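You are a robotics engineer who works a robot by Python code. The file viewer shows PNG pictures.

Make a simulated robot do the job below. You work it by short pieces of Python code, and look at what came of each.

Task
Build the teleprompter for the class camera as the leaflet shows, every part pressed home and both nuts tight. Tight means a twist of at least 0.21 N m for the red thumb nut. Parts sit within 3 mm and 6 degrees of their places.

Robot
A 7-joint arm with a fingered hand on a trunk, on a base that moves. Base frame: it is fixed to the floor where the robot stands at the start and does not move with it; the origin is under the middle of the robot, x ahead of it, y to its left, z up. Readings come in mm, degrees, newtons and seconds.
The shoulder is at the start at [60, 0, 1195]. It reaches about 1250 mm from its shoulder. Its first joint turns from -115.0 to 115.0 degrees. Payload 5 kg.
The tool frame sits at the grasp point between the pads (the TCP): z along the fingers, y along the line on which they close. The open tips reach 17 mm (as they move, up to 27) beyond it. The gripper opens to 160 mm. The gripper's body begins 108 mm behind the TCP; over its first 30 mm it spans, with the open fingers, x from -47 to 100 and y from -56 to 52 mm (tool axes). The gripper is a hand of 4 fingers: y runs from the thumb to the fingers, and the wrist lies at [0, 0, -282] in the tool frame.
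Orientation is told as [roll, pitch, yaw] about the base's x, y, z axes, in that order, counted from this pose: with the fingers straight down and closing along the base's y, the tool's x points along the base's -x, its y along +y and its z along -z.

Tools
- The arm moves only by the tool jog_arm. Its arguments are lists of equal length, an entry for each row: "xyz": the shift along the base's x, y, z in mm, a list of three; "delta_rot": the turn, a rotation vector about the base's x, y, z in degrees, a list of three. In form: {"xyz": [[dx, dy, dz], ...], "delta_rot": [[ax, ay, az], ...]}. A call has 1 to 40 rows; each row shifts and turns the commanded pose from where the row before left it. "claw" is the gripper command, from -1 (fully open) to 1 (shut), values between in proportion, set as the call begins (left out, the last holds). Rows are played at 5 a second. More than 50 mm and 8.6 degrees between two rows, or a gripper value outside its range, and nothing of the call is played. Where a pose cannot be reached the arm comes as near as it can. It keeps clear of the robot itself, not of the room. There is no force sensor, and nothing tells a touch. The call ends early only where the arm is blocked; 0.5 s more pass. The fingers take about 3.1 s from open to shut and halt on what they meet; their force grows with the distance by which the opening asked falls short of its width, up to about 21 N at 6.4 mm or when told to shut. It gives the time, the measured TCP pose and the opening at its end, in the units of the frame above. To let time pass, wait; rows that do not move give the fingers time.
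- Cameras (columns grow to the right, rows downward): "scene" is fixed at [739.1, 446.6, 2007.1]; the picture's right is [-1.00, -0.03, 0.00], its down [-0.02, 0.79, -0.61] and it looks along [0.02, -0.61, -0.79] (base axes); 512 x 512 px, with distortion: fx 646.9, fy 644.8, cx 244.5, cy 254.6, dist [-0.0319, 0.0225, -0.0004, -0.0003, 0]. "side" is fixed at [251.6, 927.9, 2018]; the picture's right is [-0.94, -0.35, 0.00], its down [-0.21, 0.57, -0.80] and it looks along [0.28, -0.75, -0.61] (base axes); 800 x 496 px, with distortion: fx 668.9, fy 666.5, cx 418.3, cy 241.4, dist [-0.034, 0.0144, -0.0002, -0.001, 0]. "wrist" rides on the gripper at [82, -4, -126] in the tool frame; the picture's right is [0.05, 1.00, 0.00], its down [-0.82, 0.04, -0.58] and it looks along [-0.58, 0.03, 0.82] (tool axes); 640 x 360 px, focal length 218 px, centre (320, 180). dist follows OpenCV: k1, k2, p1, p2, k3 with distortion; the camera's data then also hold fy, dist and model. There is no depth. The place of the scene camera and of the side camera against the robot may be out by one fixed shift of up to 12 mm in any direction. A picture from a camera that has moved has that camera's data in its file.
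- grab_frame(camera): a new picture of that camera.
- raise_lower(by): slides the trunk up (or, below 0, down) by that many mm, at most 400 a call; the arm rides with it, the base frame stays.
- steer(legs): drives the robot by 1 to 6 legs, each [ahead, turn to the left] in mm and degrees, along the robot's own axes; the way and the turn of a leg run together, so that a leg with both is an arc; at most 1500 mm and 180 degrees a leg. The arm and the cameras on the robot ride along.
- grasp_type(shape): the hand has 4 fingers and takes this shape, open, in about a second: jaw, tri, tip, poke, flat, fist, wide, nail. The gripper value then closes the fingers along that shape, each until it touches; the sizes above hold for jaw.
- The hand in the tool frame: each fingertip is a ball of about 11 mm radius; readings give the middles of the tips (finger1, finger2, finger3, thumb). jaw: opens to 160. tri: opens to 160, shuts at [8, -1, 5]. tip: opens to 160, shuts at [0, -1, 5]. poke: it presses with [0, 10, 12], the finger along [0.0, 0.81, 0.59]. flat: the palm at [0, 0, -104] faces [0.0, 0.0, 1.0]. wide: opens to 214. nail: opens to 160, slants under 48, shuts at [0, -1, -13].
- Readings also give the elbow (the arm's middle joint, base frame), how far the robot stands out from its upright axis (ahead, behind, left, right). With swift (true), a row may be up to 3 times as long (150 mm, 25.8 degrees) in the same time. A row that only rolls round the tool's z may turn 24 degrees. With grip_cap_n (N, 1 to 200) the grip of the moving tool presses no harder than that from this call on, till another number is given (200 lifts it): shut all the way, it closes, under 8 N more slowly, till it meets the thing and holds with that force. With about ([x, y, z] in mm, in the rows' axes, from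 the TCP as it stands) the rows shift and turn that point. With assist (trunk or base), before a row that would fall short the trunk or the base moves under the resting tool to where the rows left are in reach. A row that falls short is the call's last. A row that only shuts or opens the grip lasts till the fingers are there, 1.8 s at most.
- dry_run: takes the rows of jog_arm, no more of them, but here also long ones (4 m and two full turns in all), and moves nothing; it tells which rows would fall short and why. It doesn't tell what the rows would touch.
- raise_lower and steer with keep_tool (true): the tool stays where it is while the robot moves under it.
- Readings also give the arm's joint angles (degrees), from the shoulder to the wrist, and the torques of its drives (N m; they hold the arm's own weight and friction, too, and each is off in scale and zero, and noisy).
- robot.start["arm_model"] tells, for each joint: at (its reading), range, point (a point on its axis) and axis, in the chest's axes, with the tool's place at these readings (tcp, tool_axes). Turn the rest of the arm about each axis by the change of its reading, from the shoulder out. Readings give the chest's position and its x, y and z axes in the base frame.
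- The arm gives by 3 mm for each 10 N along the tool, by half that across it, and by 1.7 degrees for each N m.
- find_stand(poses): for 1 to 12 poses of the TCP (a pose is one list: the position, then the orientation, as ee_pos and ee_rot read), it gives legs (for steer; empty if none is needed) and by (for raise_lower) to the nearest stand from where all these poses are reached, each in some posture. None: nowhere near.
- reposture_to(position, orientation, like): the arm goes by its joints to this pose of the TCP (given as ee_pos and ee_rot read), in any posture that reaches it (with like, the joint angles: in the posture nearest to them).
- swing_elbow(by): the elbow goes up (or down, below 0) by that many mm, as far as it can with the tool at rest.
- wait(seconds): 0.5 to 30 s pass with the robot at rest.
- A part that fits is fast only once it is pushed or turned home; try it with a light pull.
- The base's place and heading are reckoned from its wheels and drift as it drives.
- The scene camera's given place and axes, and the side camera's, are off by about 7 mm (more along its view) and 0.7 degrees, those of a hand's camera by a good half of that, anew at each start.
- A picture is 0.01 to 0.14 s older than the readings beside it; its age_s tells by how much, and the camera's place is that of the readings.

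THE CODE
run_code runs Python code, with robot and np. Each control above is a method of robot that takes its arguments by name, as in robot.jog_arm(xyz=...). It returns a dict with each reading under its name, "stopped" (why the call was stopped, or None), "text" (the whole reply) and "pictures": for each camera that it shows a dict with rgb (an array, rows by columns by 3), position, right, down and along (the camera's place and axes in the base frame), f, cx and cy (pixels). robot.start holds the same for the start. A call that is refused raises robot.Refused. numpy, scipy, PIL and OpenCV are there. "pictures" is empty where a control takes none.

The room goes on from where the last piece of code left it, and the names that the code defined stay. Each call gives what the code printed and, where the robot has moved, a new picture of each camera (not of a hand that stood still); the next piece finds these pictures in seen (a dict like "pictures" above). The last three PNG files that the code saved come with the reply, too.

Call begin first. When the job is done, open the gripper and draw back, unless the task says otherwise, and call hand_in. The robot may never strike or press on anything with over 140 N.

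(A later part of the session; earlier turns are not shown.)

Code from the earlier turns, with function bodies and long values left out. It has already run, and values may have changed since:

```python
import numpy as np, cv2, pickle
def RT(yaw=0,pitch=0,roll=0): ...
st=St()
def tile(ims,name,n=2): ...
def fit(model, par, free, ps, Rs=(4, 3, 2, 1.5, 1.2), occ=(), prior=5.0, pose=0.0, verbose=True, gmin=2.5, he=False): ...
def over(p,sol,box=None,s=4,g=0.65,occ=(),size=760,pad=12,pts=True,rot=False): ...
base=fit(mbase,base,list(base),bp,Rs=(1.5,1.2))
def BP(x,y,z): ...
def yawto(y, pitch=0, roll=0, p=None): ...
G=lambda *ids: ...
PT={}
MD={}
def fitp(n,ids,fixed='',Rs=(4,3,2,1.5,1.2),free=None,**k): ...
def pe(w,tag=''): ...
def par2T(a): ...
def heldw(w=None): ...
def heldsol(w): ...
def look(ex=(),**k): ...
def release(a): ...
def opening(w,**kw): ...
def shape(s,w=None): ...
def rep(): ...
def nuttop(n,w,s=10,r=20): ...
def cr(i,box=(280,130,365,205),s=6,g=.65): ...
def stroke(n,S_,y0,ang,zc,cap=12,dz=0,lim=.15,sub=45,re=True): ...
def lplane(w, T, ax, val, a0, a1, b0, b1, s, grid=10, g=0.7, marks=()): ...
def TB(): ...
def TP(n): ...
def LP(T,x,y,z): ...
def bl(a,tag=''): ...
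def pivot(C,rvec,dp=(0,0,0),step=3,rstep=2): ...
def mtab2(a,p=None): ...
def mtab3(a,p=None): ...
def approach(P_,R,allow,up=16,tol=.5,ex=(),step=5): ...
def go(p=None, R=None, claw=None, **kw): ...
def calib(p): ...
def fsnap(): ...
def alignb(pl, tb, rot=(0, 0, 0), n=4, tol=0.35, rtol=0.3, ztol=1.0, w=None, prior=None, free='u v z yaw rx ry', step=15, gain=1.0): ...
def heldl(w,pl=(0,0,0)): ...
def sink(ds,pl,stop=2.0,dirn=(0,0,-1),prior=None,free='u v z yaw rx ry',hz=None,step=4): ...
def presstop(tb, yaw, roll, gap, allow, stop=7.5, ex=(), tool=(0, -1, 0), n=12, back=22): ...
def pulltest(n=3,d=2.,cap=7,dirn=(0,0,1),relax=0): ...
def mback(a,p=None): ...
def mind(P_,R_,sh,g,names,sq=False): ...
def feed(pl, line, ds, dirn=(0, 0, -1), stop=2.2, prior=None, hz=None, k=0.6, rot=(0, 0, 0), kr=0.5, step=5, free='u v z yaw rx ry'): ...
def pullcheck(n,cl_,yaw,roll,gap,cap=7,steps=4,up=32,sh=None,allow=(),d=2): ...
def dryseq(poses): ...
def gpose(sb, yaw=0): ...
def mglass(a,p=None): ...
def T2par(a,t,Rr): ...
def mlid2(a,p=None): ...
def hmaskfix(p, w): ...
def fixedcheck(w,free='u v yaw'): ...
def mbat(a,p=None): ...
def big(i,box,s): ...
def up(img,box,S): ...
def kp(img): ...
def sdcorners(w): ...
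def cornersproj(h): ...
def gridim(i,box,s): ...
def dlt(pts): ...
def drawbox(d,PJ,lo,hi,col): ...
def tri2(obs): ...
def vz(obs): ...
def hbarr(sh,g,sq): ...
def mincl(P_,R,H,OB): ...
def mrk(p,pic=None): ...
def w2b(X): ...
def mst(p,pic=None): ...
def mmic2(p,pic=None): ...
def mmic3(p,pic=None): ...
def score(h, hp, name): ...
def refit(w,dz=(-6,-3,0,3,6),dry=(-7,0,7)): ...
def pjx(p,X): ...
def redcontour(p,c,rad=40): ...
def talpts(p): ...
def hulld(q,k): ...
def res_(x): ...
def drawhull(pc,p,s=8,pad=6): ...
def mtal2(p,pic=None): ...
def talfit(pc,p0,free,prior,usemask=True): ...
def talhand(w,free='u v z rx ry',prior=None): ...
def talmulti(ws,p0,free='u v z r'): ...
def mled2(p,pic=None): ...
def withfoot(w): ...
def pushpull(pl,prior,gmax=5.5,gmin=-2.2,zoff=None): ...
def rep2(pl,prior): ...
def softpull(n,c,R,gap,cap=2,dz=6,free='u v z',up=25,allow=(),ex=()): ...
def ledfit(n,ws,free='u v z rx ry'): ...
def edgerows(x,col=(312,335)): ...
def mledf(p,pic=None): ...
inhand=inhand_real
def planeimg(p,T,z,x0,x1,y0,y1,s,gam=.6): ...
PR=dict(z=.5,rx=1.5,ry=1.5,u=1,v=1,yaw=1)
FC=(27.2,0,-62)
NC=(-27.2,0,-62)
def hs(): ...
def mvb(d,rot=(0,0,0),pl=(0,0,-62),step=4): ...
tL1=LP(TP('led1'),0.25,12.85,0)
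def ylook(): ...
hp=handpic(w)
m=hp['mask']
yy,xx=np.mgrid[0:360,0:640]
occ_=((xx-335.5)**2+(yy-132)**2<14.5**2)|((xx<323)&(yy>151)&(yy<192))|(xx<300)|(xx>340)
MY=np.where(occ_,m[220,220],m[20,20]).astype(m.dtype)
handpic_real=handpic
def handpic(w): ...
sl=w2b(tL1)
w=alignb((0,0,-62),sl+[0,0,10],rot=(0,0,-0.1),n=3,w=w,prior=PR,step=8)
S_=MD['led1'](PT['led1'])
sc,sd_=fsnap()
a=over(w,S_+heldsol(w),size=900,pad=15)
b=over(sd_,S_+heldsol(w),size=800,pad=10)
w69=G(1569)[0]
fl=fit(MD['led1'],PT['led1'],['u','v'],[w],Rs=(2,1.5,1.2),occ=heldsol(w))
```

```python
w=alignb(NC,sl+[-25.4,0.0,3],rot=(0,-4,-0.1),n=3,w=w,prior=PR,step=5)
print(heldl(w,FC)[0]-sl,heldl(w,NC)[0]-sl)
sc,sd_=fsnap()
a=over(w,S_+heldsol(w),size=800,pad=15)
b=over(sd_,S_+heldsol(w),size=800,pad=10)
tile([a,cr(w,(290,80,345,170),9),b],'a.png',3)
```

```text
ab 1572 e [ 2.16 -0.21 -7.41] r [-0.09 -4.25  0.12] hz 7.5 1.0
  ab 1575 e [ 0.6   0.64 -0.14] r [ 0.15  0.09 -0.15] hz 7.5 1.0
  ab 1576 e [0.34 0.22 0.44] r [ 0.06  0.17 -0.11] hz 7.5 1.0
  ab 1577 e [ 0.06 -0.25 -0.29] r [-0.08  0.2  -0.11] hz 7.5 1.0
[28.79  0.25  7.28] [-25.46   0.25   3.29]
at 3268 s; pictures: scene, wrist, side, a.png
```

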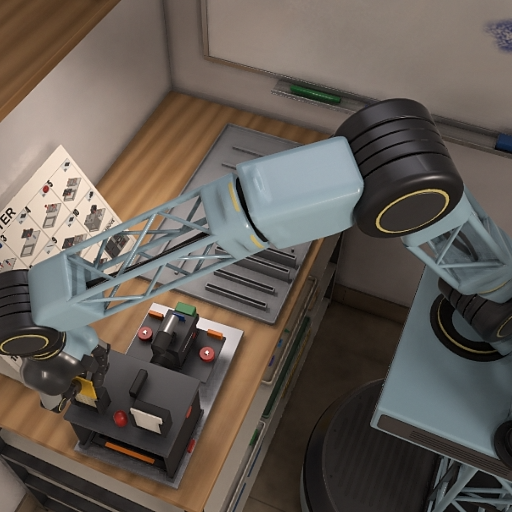

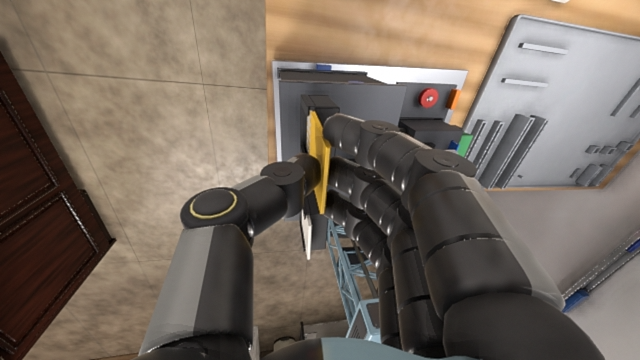

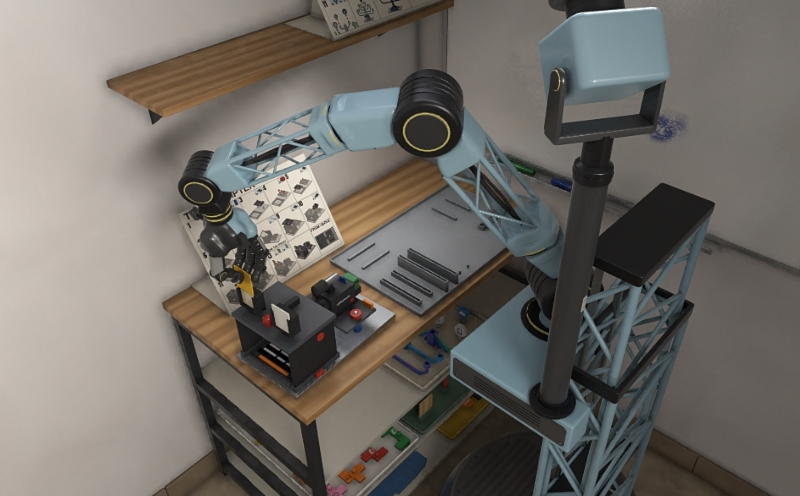

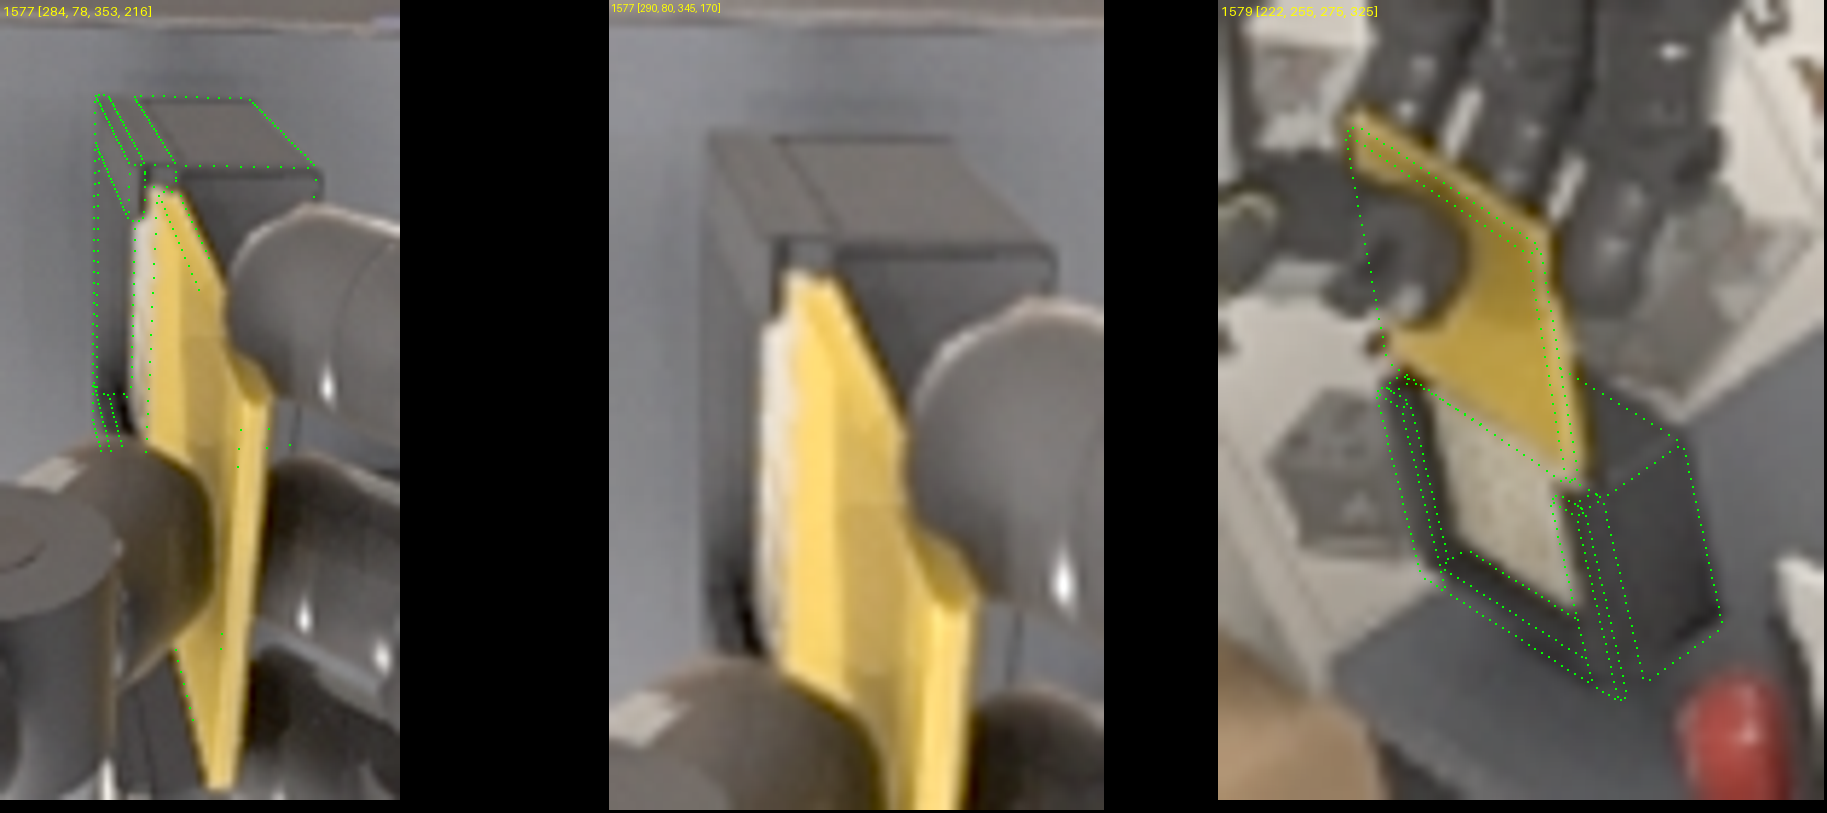

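```python
st.allow={'led1'}
st.w=w
w=feed(NC,sl+[-25.3,0.2,0],[2,2,1.8],stop=1.3,prior=PR,rot=(0,-4,-0.1))
print(heldl(w,FC)[0]-sl,heldl(w,NC)[0]-sl,hs())
sc,sd_=fsnap()
a=over(w,S_+heldsol(w),size=800,pad=15)
tile([a,cr(w,(290,80,345,170),9),cr(sd_,(222,255,275,325),11)],'a.png',3)
```

```text
1580 pt [ 32.6  48.6 211.3] rot [-0.1 -4.1 -0. ] give [ 0.9  0.5 -0.2] hz 7.5 1.0 [-36.36 -14.66]
1581 pt [ 32.1  47.4 208.9] rot [-0.2 -4.5  0. ] give [ 0.6 -0.2 -0.4] hz 7.6 1.0 [-36.56 -15.32]
1582 pt [ 32.8  48.2 207.1] rot [-0.4 -4.3 -0.3] give [ 1.3  0.2 -0.4] hz 7.5 1.0 [-36.53 -15.17]
[29.77 -0.1   0.96] [-24.48   0.15  -3.08] {'u': 0.96, 'v': 1.39, 'z': 7.54, 'yaw': 179.29, 'rx': -9.5, 'ry': 1.35}
at 3271 s; pictures: scene, wrist, side, a.png
```

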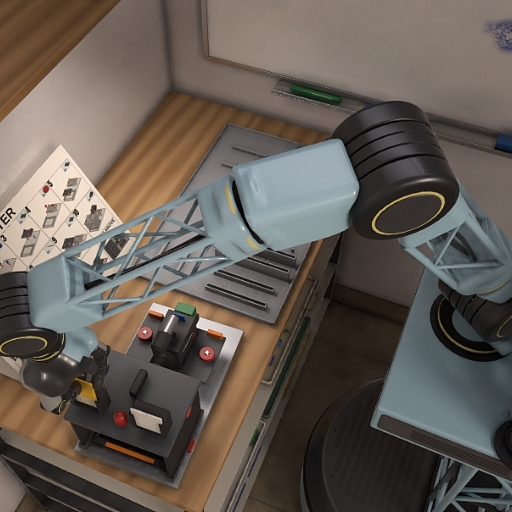

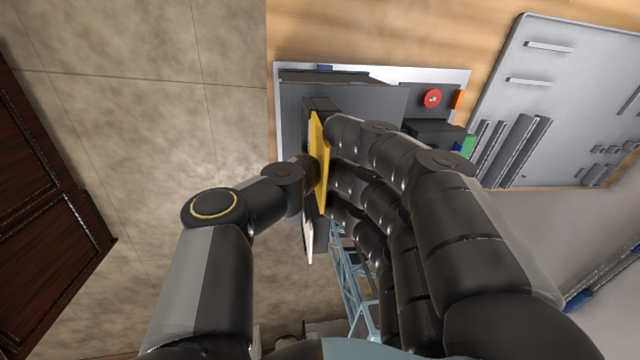

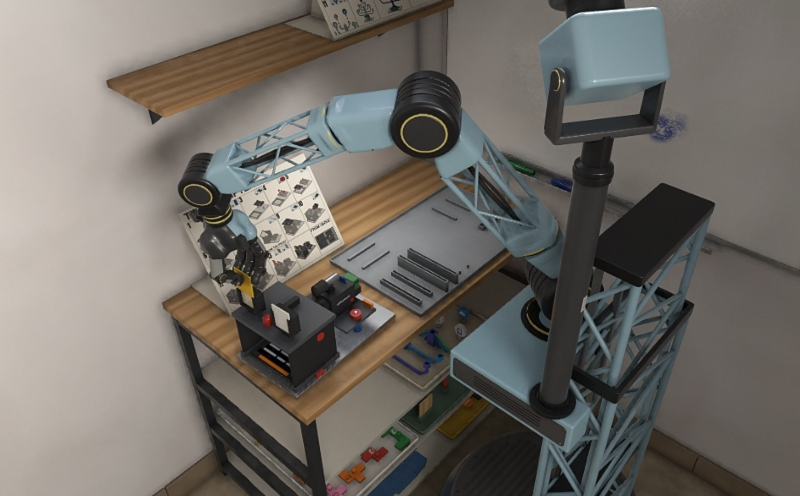

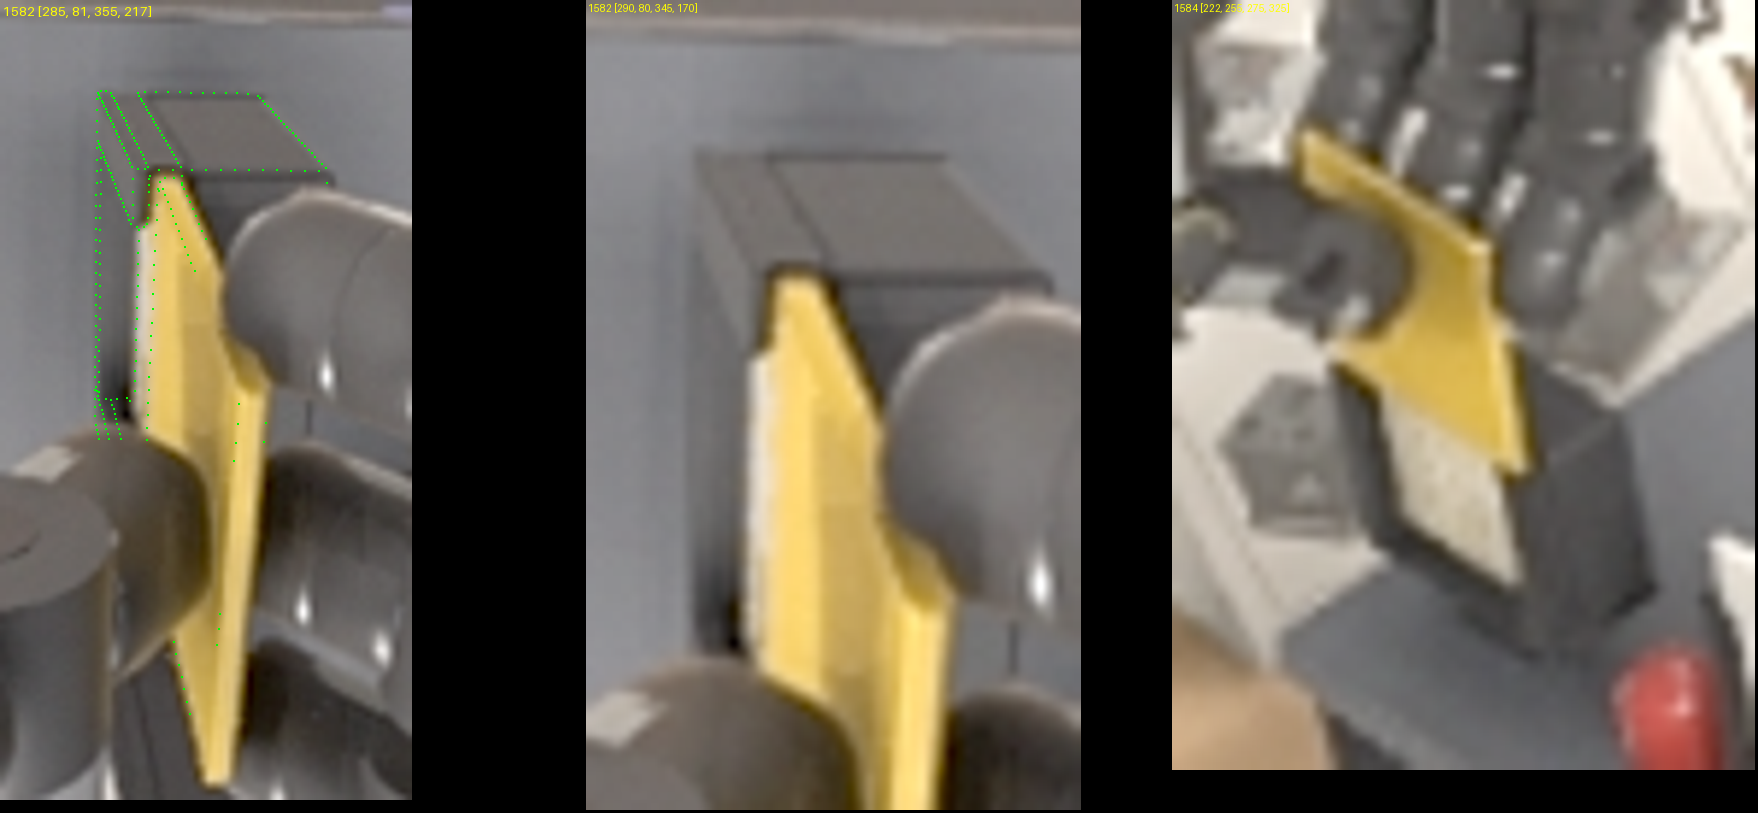

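```python
w1=mvb([-1.8,0,0.6])
w=mvb([-27.5-(heldl(w1,NC)[0]-sl)[0],0,0])
sc,sd_=fsnap()
a=over(w,S_+heldsol(w),size=800,pad=15)
tile([a,cr(w1,(295,95,335,140),14),cr(w,(295,95,335,140),14)],'a.png',3)
```

```text
1585 FC [28.   0.2  1.7] NC [-26.2   0.3  -2.4] rot [-0.8 -4.3 -0.2] give [ 0.9  0.6 -0.2] {'u': 0.49, 'v': 1.17, 'z': 7.43, 'yaw': 179.39, 'rx': -9.1, 'ry': 1.37} 1.0 [-36.05 -15.15]
1586 FC [27.4  0.3  1.5] NC [-26.8   0.4  -2.7] rot [-0.7 -4.4 -0.1] give [ 1.4  0.6 -0.5] {'u': 0.46, 'v': 1.17, 'z': 7.46, 'yaw': 179.45, 'rx': -9.22, 'ry': 1.49} 1.0 [-36.23 -14.96]
at 3273 s; pictures: scene, wrist, side, a.png
```

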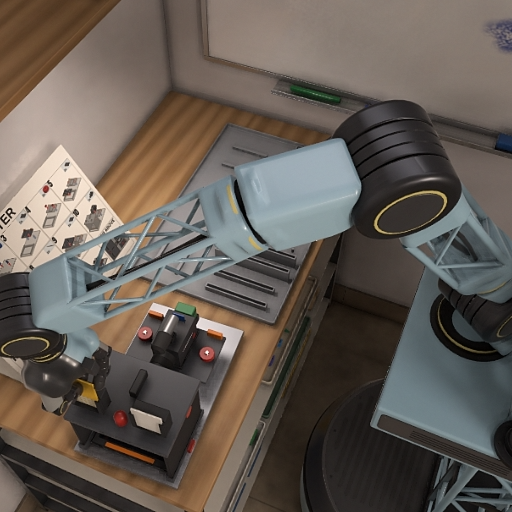

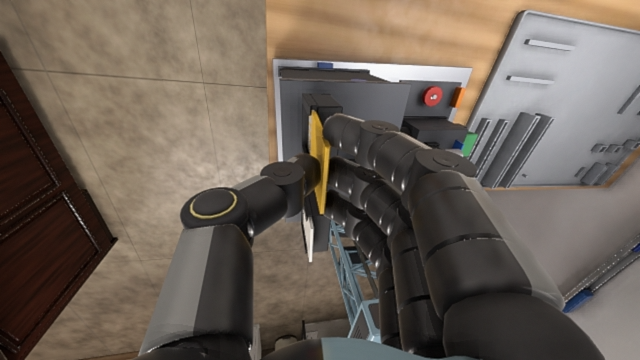

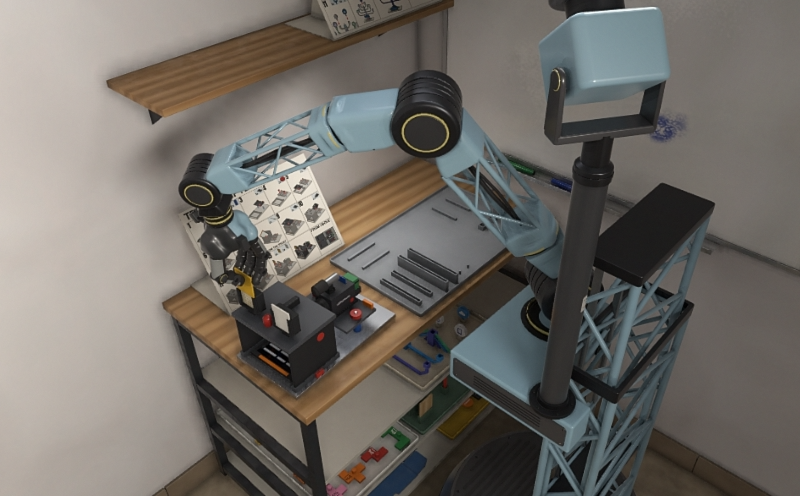

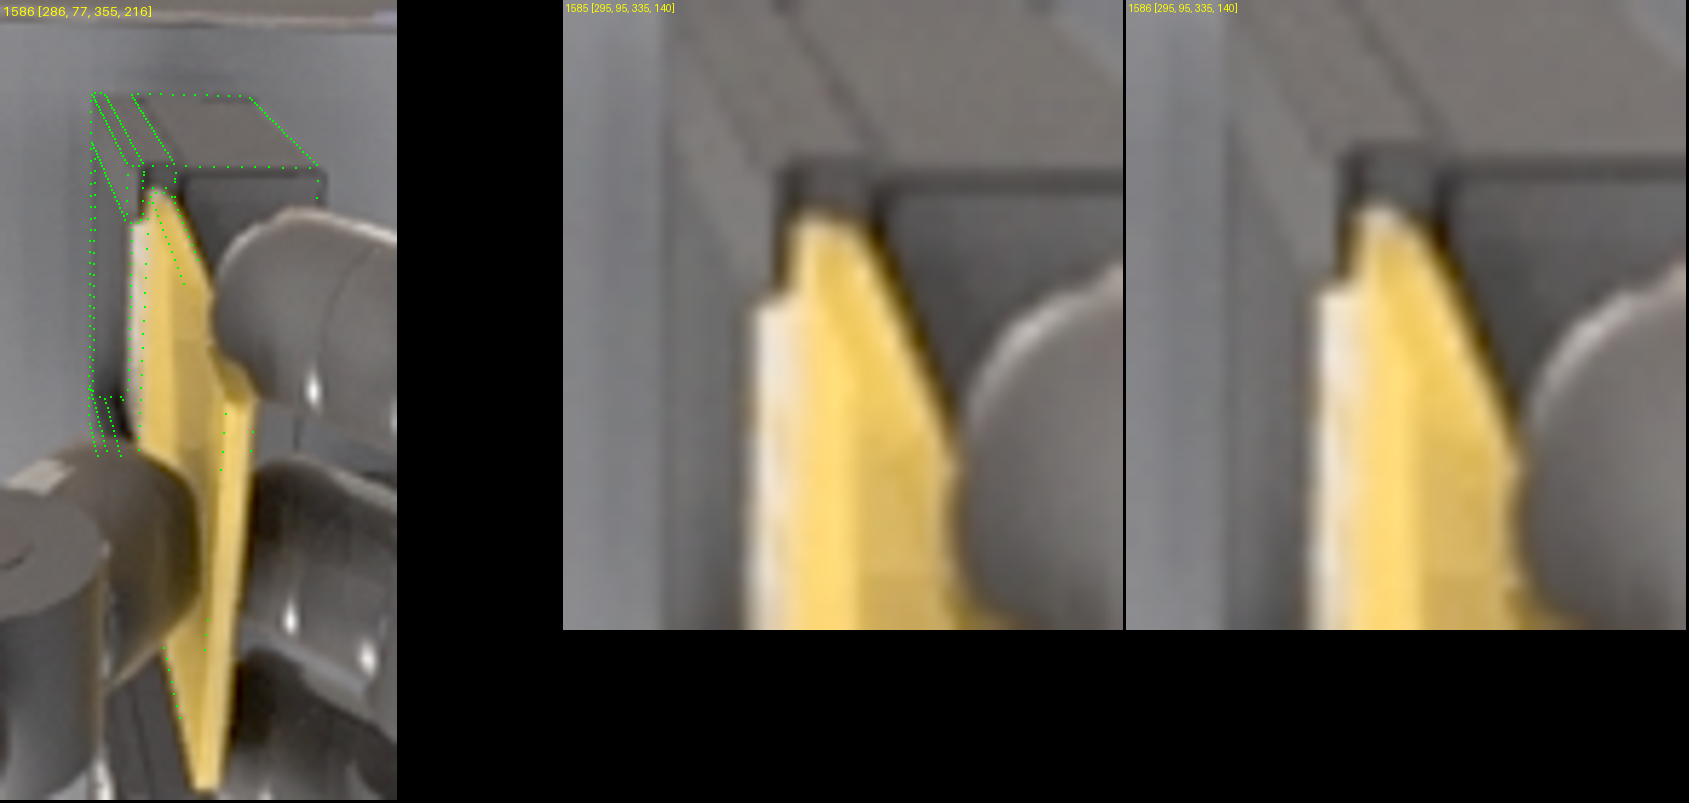

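```python
w1=mvb([-0.6,0,0],rot=(0.3,2.2,0),pl=NC)
w=mvb([0,0,-1.0],rot=(0.2,1.8,0),pl=NC)
sc,sd_=fsnap()
tile([cr(w1,(295,95,335,140),14),cr(w,(295,95,335,140),14),cr(sd_,(222,255,275,325),11)],'a.png',3)
```

```text
1589 FC [27.2 -0.  -1.3] NC [-27.2  -0.   -3.4] rot [-0.2 -2.2 -0. ] give [ 1.6  0.1 -1.1] {'u': 0.4, 'v': 1.15, 'z': 7.43, 'yaw': 179.56, 'rx': -9.22, 'ry': 1.58} 1.0 [-36.66 -14.6 ]
1590 FC [25.6 -0.3 -4.3] NC [-28.8  -0.3  -3.5] rot [-0.4  0.8 -0. ] give [ 1.6  0.2 -0.9] {'u': 0.75, 'v': 1.2, 'z': 7.49, 'yaw': 179.64, 'rx': -8.93, 'ry': 0.3} 1.0 [-37.36 -15.  ]
at 3275 s; pictures: scene, wrist, side, a.png
```

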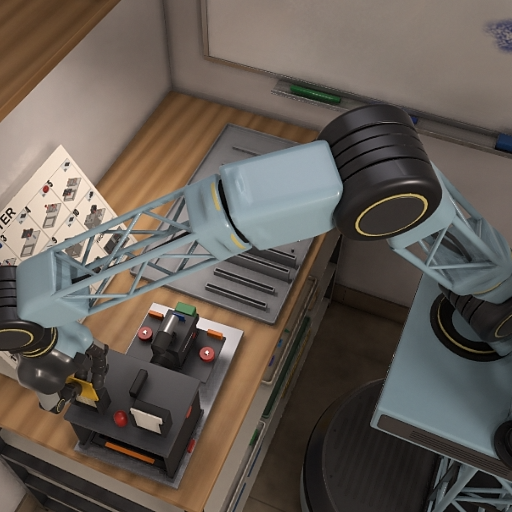

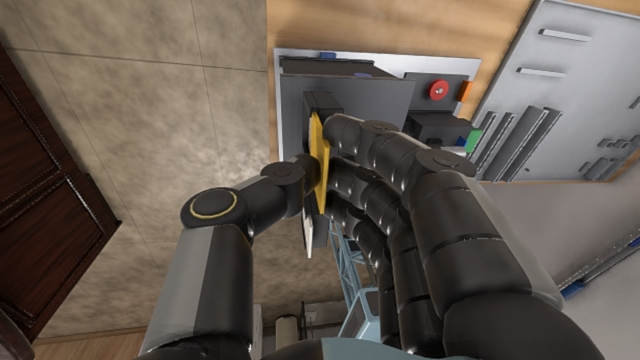

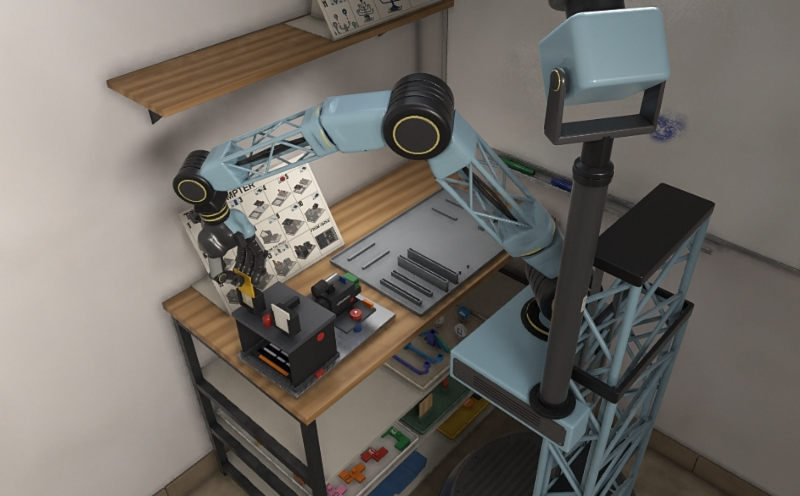

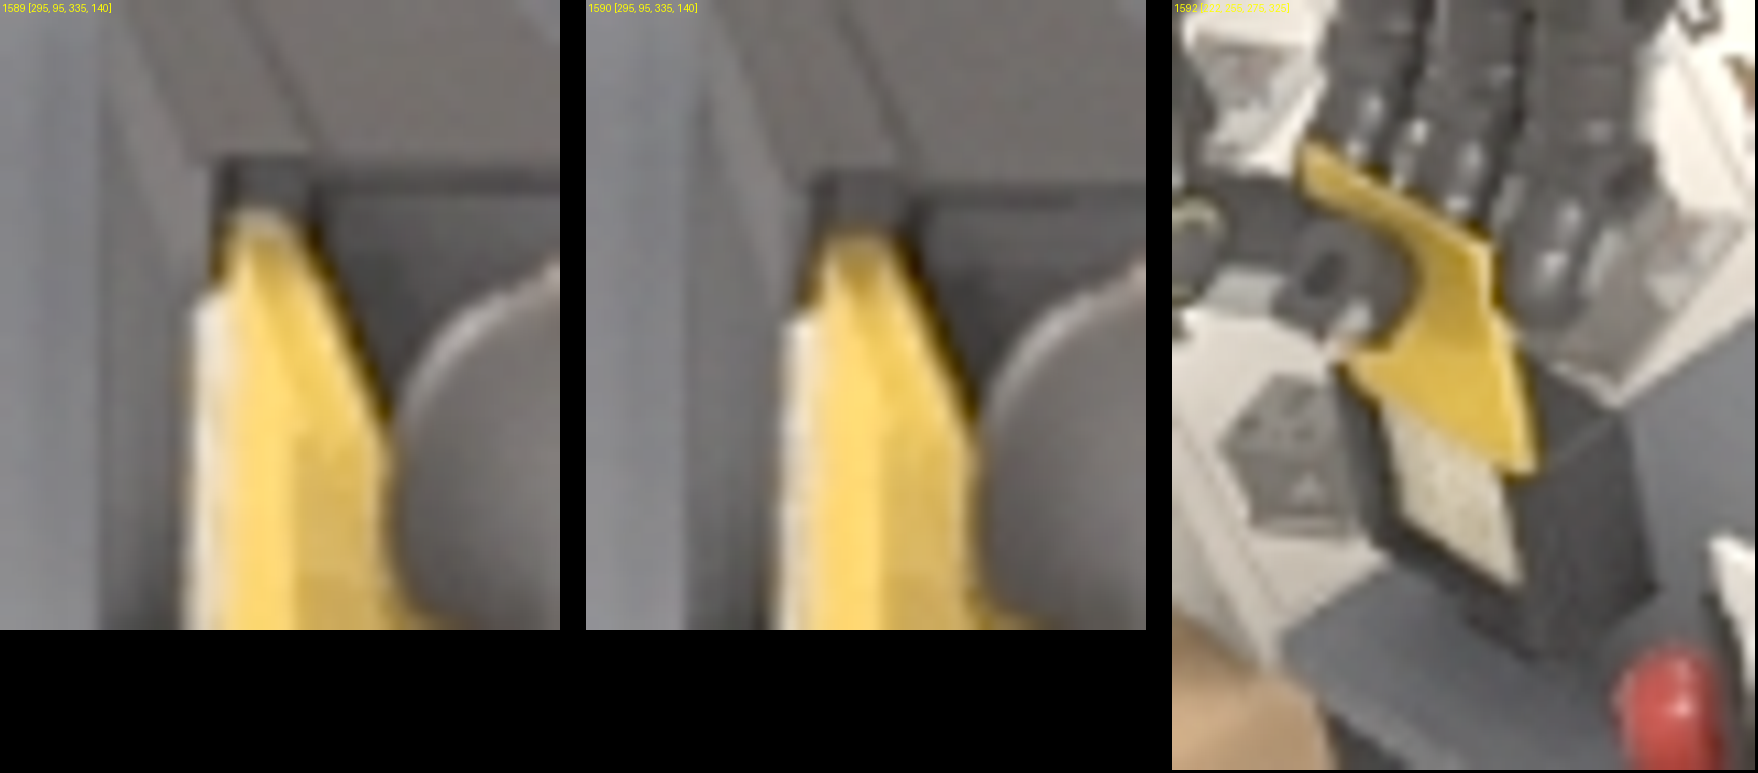

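```python
ws=[]
for dz in (3,4,5,6,5,5):
    l,r=heldl(st.w,(0,0,0)); e=np.clip((sl+[0.0,0,0]-l)[:2]*.5,-.6,.6)
    w=mvb([e[0],e[1],-dz]); ws.append(w)
    g=TB()[1].T@(w['P']-st.cp-st.e0)
    if g[2]>0.9 or st.h['z']>9: break
sc,sd_=fsnap()
tile([cr(x,(285,90,350,225),6) for x in (ws[0],ws[-1])]+[cr(sd_,(222,255,275,325),11)],'a.png',3)
print(w['P'], w2b(w['P'])-sl)
```

```text
1593 FC [26.6 -0.9 -7.7] NC [-27.8  -0.9  -7.2] rot [-0.5  0.5 -0.1] give [ 1.8 -0.2 -1.5] {'u': 0.68, 'v': 1.2, 'z': 7.47, 'yaw': 179.6, 'rx': -8.82, 'ry': 0.61} 1.0 [-37.57 -14.49]
1594 FC [ 26.9   1.2 -11.5] NC [-27.5   1.  -11.1] rot [0.9 0.4 0.2] give [ 2.   0.2 -1.3] {'u': 0.61, 'v': 1.2, 'z': 7.4, 'yaw': 179.85, 'rx': -10.17, 'ry': 0.69} 1.0 [-37.58 -15.04]
1595 FC [ 25.4   0.4 -16.1] NC [-29.    0.4 -14.8] rot [1.  1.4 0. ] give [ 1.9 -0.5 -0.4] {'u': 0.89, 'v': 1.31, 'z': 7.39, 'yaw': 179.74, 'rx': -10.31, 'ry': -0.22} 1.0 [-37.72 -14.55]
1596 FC [ 26.6   0.1 -21.3] NC [-27.8   0.1 -20.7] rot [ 0.1  0.6 -0. ] give [ 1.9 -0.2 -0. ] {'u': 0.75, 'v': 1.26, 'z': 7.46, 'yaw': 179.61, 'rx': -9.44, 'ry': 0.53} 1.0 [-37.8  -14.94]
1597 FC [ 26.    0.  -26.7] NC [-28.4   0.2 -25.7] rot [-0.1  1.1 -0.2] give [ 1.9 -0.  -0.3] {'u': 0.81, 'v': 1.27, 'z': 7.51, 'yaw': 179.46, 'rx': -9.26, 'ry': 0.07} 1.2 [-37.95 -15.38]
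1598 FC [ 25.7  -0.1 -32. ] NC [-28.6   0.1 -31.2] rot [-0.1  0.8 -0.3] give [ 1.4 -0.  -0.6] {'u': 0.81, 'v': 1.27, 'z': 7.47, 'yaw': 179.44, 'rx': -9.18, 'ry': 0.28} 1.2 [-37.66 -14.1 ]
[ 943.38  360.81 1027.46] [ 0.1   0.15 22.78]
at 3283 s; pictures: scene, wrist, side, a.png
```

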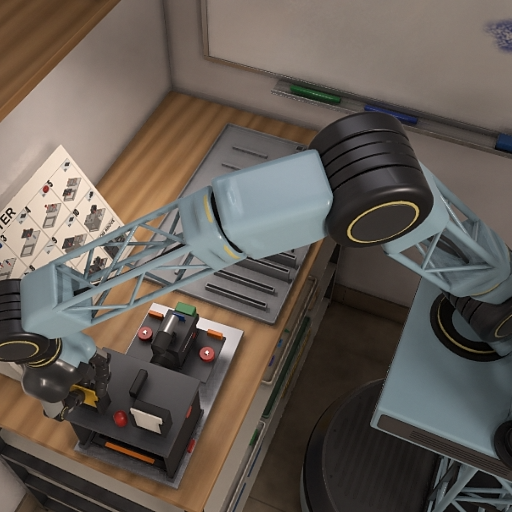

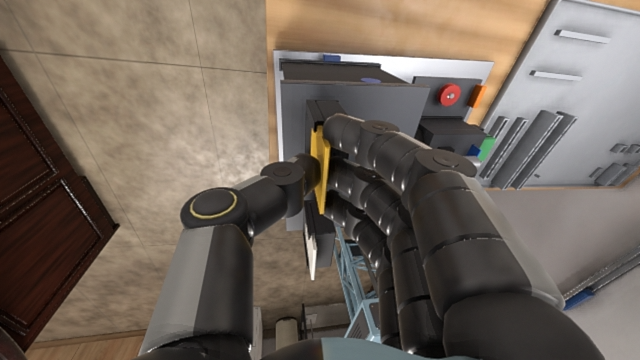

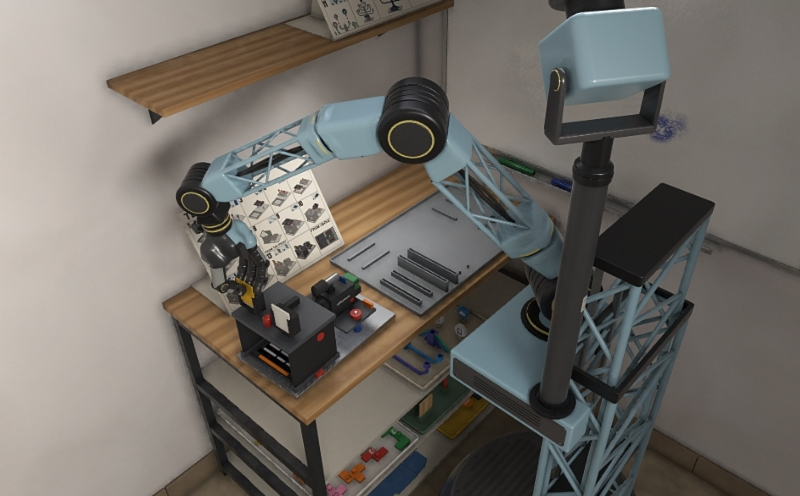

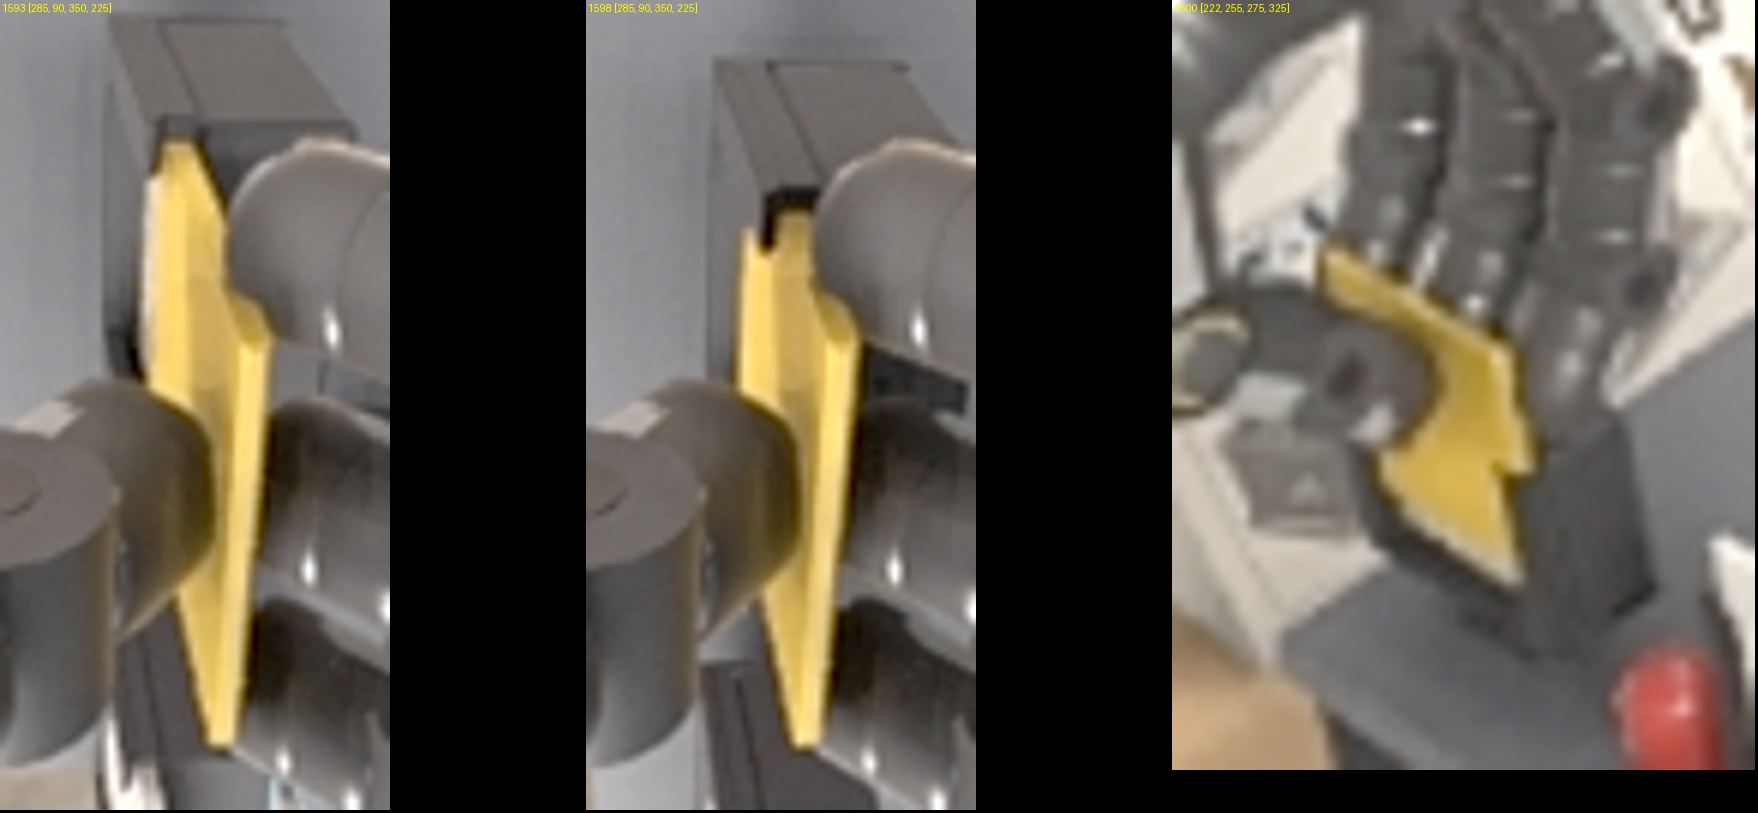

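```python
w=mvb([0,0,-3])
par=heldw(w)
opening(14,grip_cap_n=200)
release(par); handpic=handpic_real; st.allow={'yel','led1'}
PT['yel'].update(z=1018.3,yaw=3.4,rx=0,ry=0,u=tL1[0],v=tL1[1])
w=look(['yel']); w_a=w
go(st.cp+[0,0,32],step=6); w=look(['yel']); pe(w)
sc,sd_=fsnap()
tile([cr(x,(280,90,360,225),6) for x in (w_a,w)]+[cr(sd_,(222,255,310,345),9)],'a.png',3)
```

```text
1601 FC [ 25.1  -0.3 -35.3] NC [-29.3   0.  -33.9] rot [-0.4  1.5 -0.3] give [ 1.6  0.1 -0.7] {'u': 0.96, 'v': 1.28, 'z': 7.54, 'yaw': 179.42, 'rx': -8.96, 'ry': -0.37} 1.2 [-37.99 -14.37]
 1603 P [ 943.23  361.68 1055.52] ypr [-176.21   -1.1     9.31] P-cp [-0.32 -0.49 -0.09] read-P [ 0.02  0.11 -0.02] gap 15.2
at 3288 s; pictures: scene, wrist, side
```

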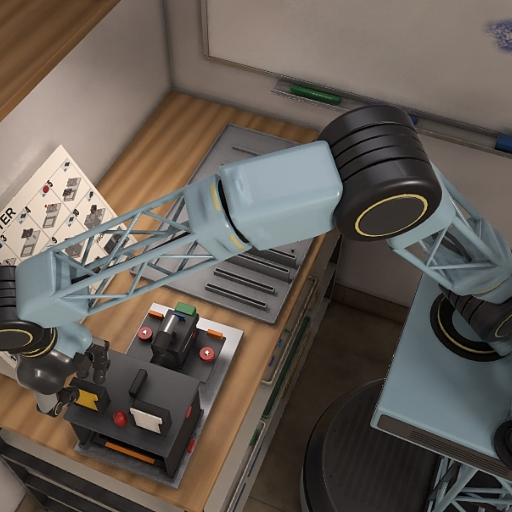

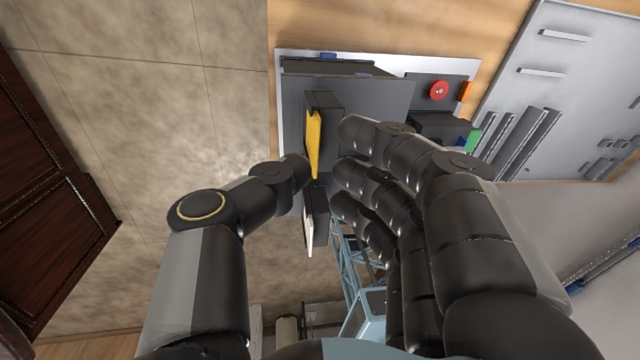

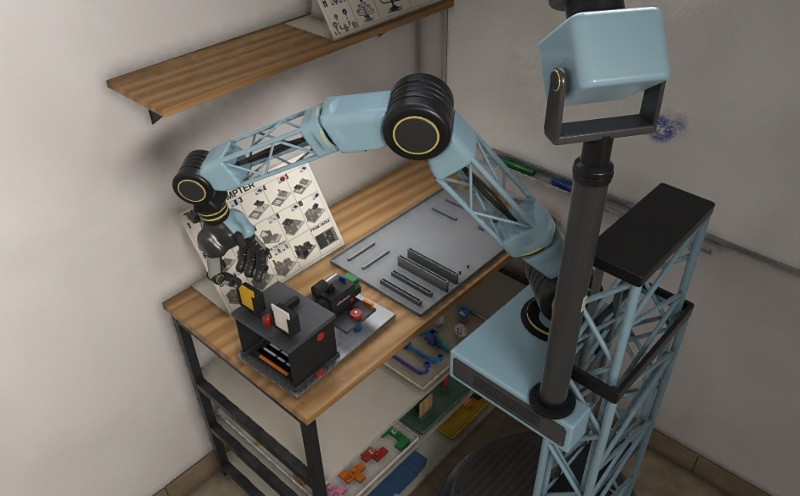

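```python
st.allow=set()
go(st.cp+[0,0,45],step=12)
go([900,350,1110],RT(base['yaw']-180,0,0))
shape('tip',3)
yawto(base['yaw']-90,0,4.5,BP(0,60,275))
w1=look(['white','yel']); pe(w1)
go(BP(57,50,275)); w2=look(['white','yel'])
go(BP(-59,50,275)); w3=look(['white','yel'])
ids=[w1['id'],w2['id'],w3['id']]
for n in ('led1','led2'): fitp(n,ids,free='u v z rx ry'.split(),Rs=(3,2,1.5,1.2),prior=dict(u=1,v=1,z=1,rx=1,ry=1)); print(n,w2b(TP(n)[0]).round(1))
for n in ('yel','white'): fitp(n,ids,free='u v z ry'.split(),Rs=(3,2,1.5,1.2),prior=dict(u=1,v=1,z=2,ry=1)); print(n,w2b(TP(n)[0]).round(1))
S_=sum([MD[n](PT[n]) for n in ('led1','led2','yel','white')],[])
tile([over(w1,S_,size=1000,pad=15),cr(w1,(220,40,430,200),4)],'a.png',2)
```

```text
1606 P [ 884.35  367.45 1069.59] ypr [-86.44  -0.45   3.93] P-cp [-1.06 -1.64  0.06] read-P [ 0.17  0.38 -1.19] gap 0.0
led1 fit n=416 med|e|=0.25 in=0.64: u 944.07(0.11), v 347.91(0.15), z 1006.70(0.30), rx -0.65(0.21), ry -0.35(0.20)
led1 [ 57.3  35.3 212.2]
led2 fit n=496 med|e|=0.34 in=0.56: u 828.01(0.08), v 340.42(0.13), z 1005.39(0.23), rx 0.44(0.22), ry -0.16(0.19)
led2 [-59.   34.9 210.9]
yel fit n=105 med|e|=0.23 in=0.74: u 942.90(0.20), v 360.60(0.26), z 1020.45(0.51), ry 0.29(0.55)
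yel [ 56.9  48.  225.9]
white fit n=124 med|e|=0.23 in=0.78: u 826.58(0.12), v 354.05(0.17), z 1020.81(0.33), ry -0.15(0.50)
white [-59.6  48.6 226.3]
at 3304 s; pictures: scene, wrist, side
```

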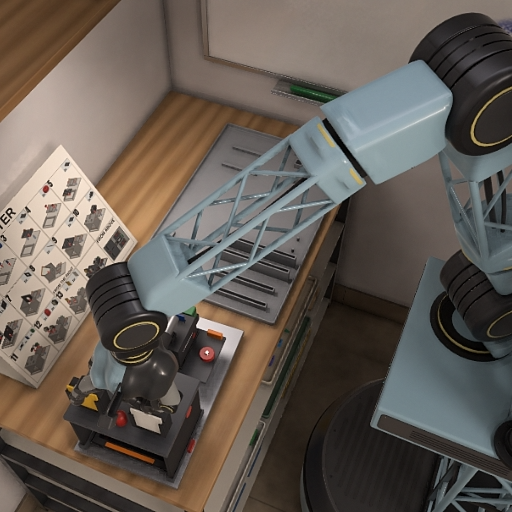

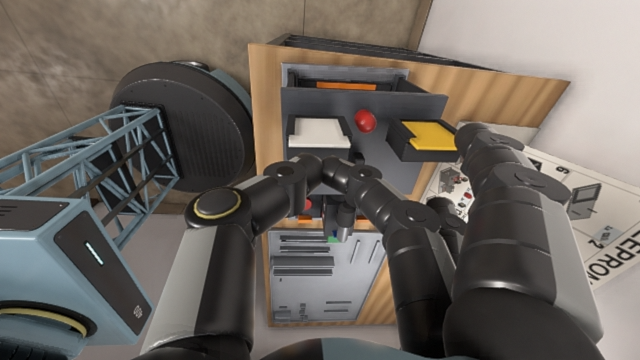

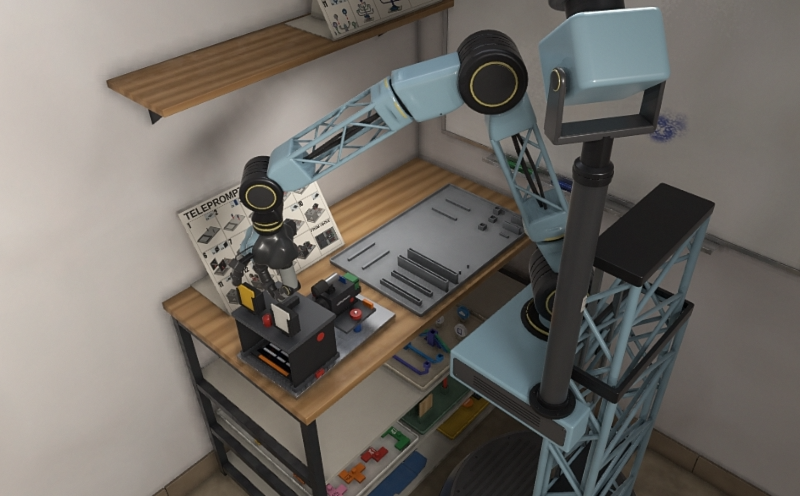

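```python
opening(5,grip_cap_n=200)
st.cp=look(['white','yel'])['P'].copy()
st.allow={'white','led2'}
w=presstop((-59.3,48.3,226),-90,4.5,5,{'white','led2'},stop=5,ex=['white','yel'],n=9)
print(w2b(w['P']).round(1))
cr(w,(250,80,400,220),5).save('a.png')
```

```text
servo 1610 [ -0.65  -0.44 -16.23] [ 0.4  -0.61 -0.04]
  servo 1611 [-0.32  0.84  0.15] [ 0.18 -0.01 -0.03]
  servo 1612 [-0.33  0.82  0.13] [ 0.17 -0.   -0.03]
1614 P [ 827.95  353.69 1042.6 ] give 0.7 tips [-0.2 12.9  5.7] [  0.6 -14.6   4.5] tq [-27.67 -13.24]
1615 P [ 827.83  353.95 1042.57] give 2.3 tips [-0.2 12.9  5.7] [  0.6 -14.6   4.5] tq [-25.66 -12.43]
1616 P [ 828.1   353.56 1042.41] give 3.9 tips [-0.2 12.9  5.7] [  0.6 -14.6   4.5] tq [-24.46 -11.62]
1617 P [ 827.64  353.24 1041.76] give 4.9 tips [-0.2 12.9  5.7] [ -0.1 -14.4   4.6] tq [-22.19  -9.68]
1618 P [ 827.25  353.69 1041.68] give 6.5 tips [-0.2 12.9  5.7] [ -0.1 -14.4   4.6] tq [-20.7   -8.17]
[-59.   48.2 247.1]
at 3317 s; pictures: scene, wrist, side, a.png
```

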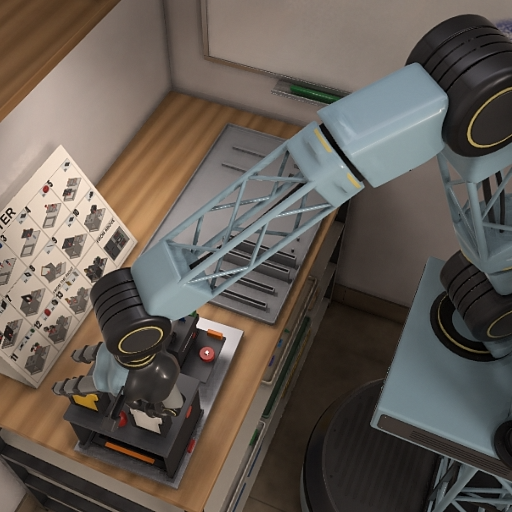

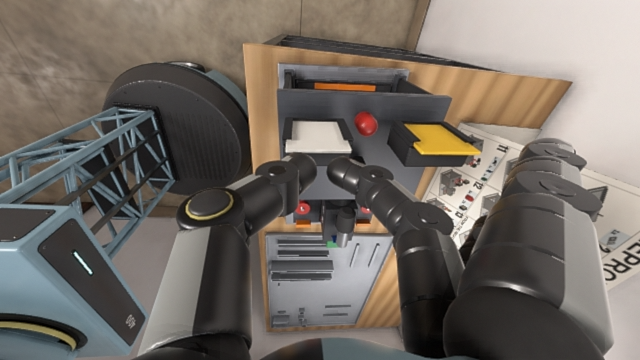

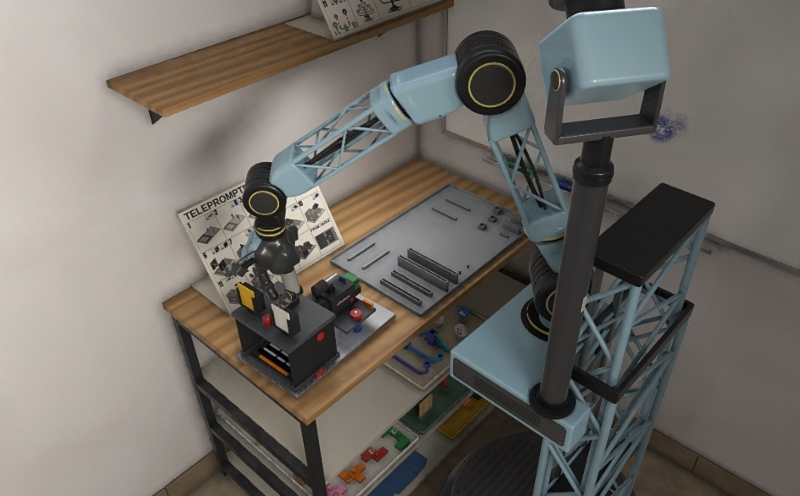

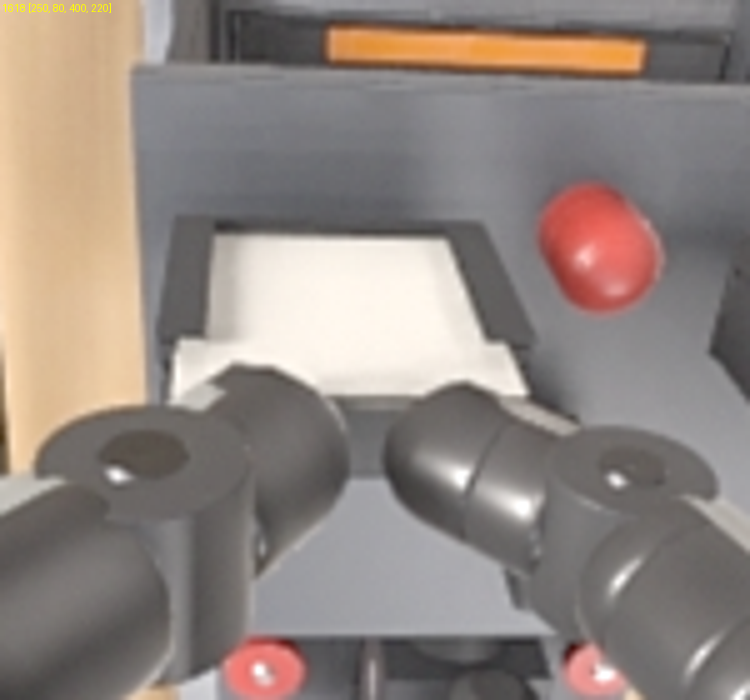

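```python
st.allow={'yel','led1','white'}
go(st.cp+[0,0,12],step=10)
go(BP(57,48,282),step=25)
w=presstop((57.0,48.1,227.5),-90,4.5,5,{'yel','led1'},stop=9,ex=['white','yel'],n=10)
print(w2b(w['P']).round(1))
cr(w,(250,80,400,220),5).save('a.png')
```

```text
servo 1619 [ -1.13   0.37 -16.91] [ 0.4  -0.4  -0.17]
  servo 1620 [-0.16 -0.    1.01] [ 0.27 -0.   -0.06]
  servo 1621 [ 0.14 -0.34  0.16] [-0.18 -0.12  0.39]
1623 P [ 944.06  361.31 1042.77] give 0.1 tips [-0.2 12.9  5.7] [  0.3 -16.    4. ] tq [-34.99 -14.65]
1624 P [ 943.71  361.07 1041.24] give 0.2 tips [-0.2 12.9  5.7] [  0.1 -13.7   3.9] tq [-32.68 -13.59]
1625 P [ 944.39  360.67 1041.44] give 2.1 tips [-0.2 12.9  5.7] [  0.4 -15.6   4.6] tq [-31.45 -12.46]
1626 P [ 944.23  360.95 1041.49] give 3.9 tips [-0.2 12.9  5.7] [  0.4 -15.6   4.6] tq [-28.84 -11.06]
1627 P [ 944.31  361.23 1041.4 ] give 5.5 tips [-0.2 12.9  5.7] [  0.4 -15.6   4.6] tq [-27.6 -10.2]
1628 P [ 944.01  360.85 1041.14] give 6.9 tips [-0.2 12.9  5.7] [  0.2 -13.8   3.9] tq [-24.85  -8.62]
1629 P [ 944.24  361.11 1041.3 ] give 8.8 tips [-0.2 12.9  5.7] [ -0.2 -15.4   4.4] tq [-22.79  -7.11]
1630 P [ 943.34  360.6  1040.82] give 10.0 tips [-0.2 12.9  5.7] [  0.  -14.2   4.4] tq [-20.22  -4.98]
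[ 57.3  48.  246.3]
at 3334 s; pictures: scene, wrist, side, a.png
```

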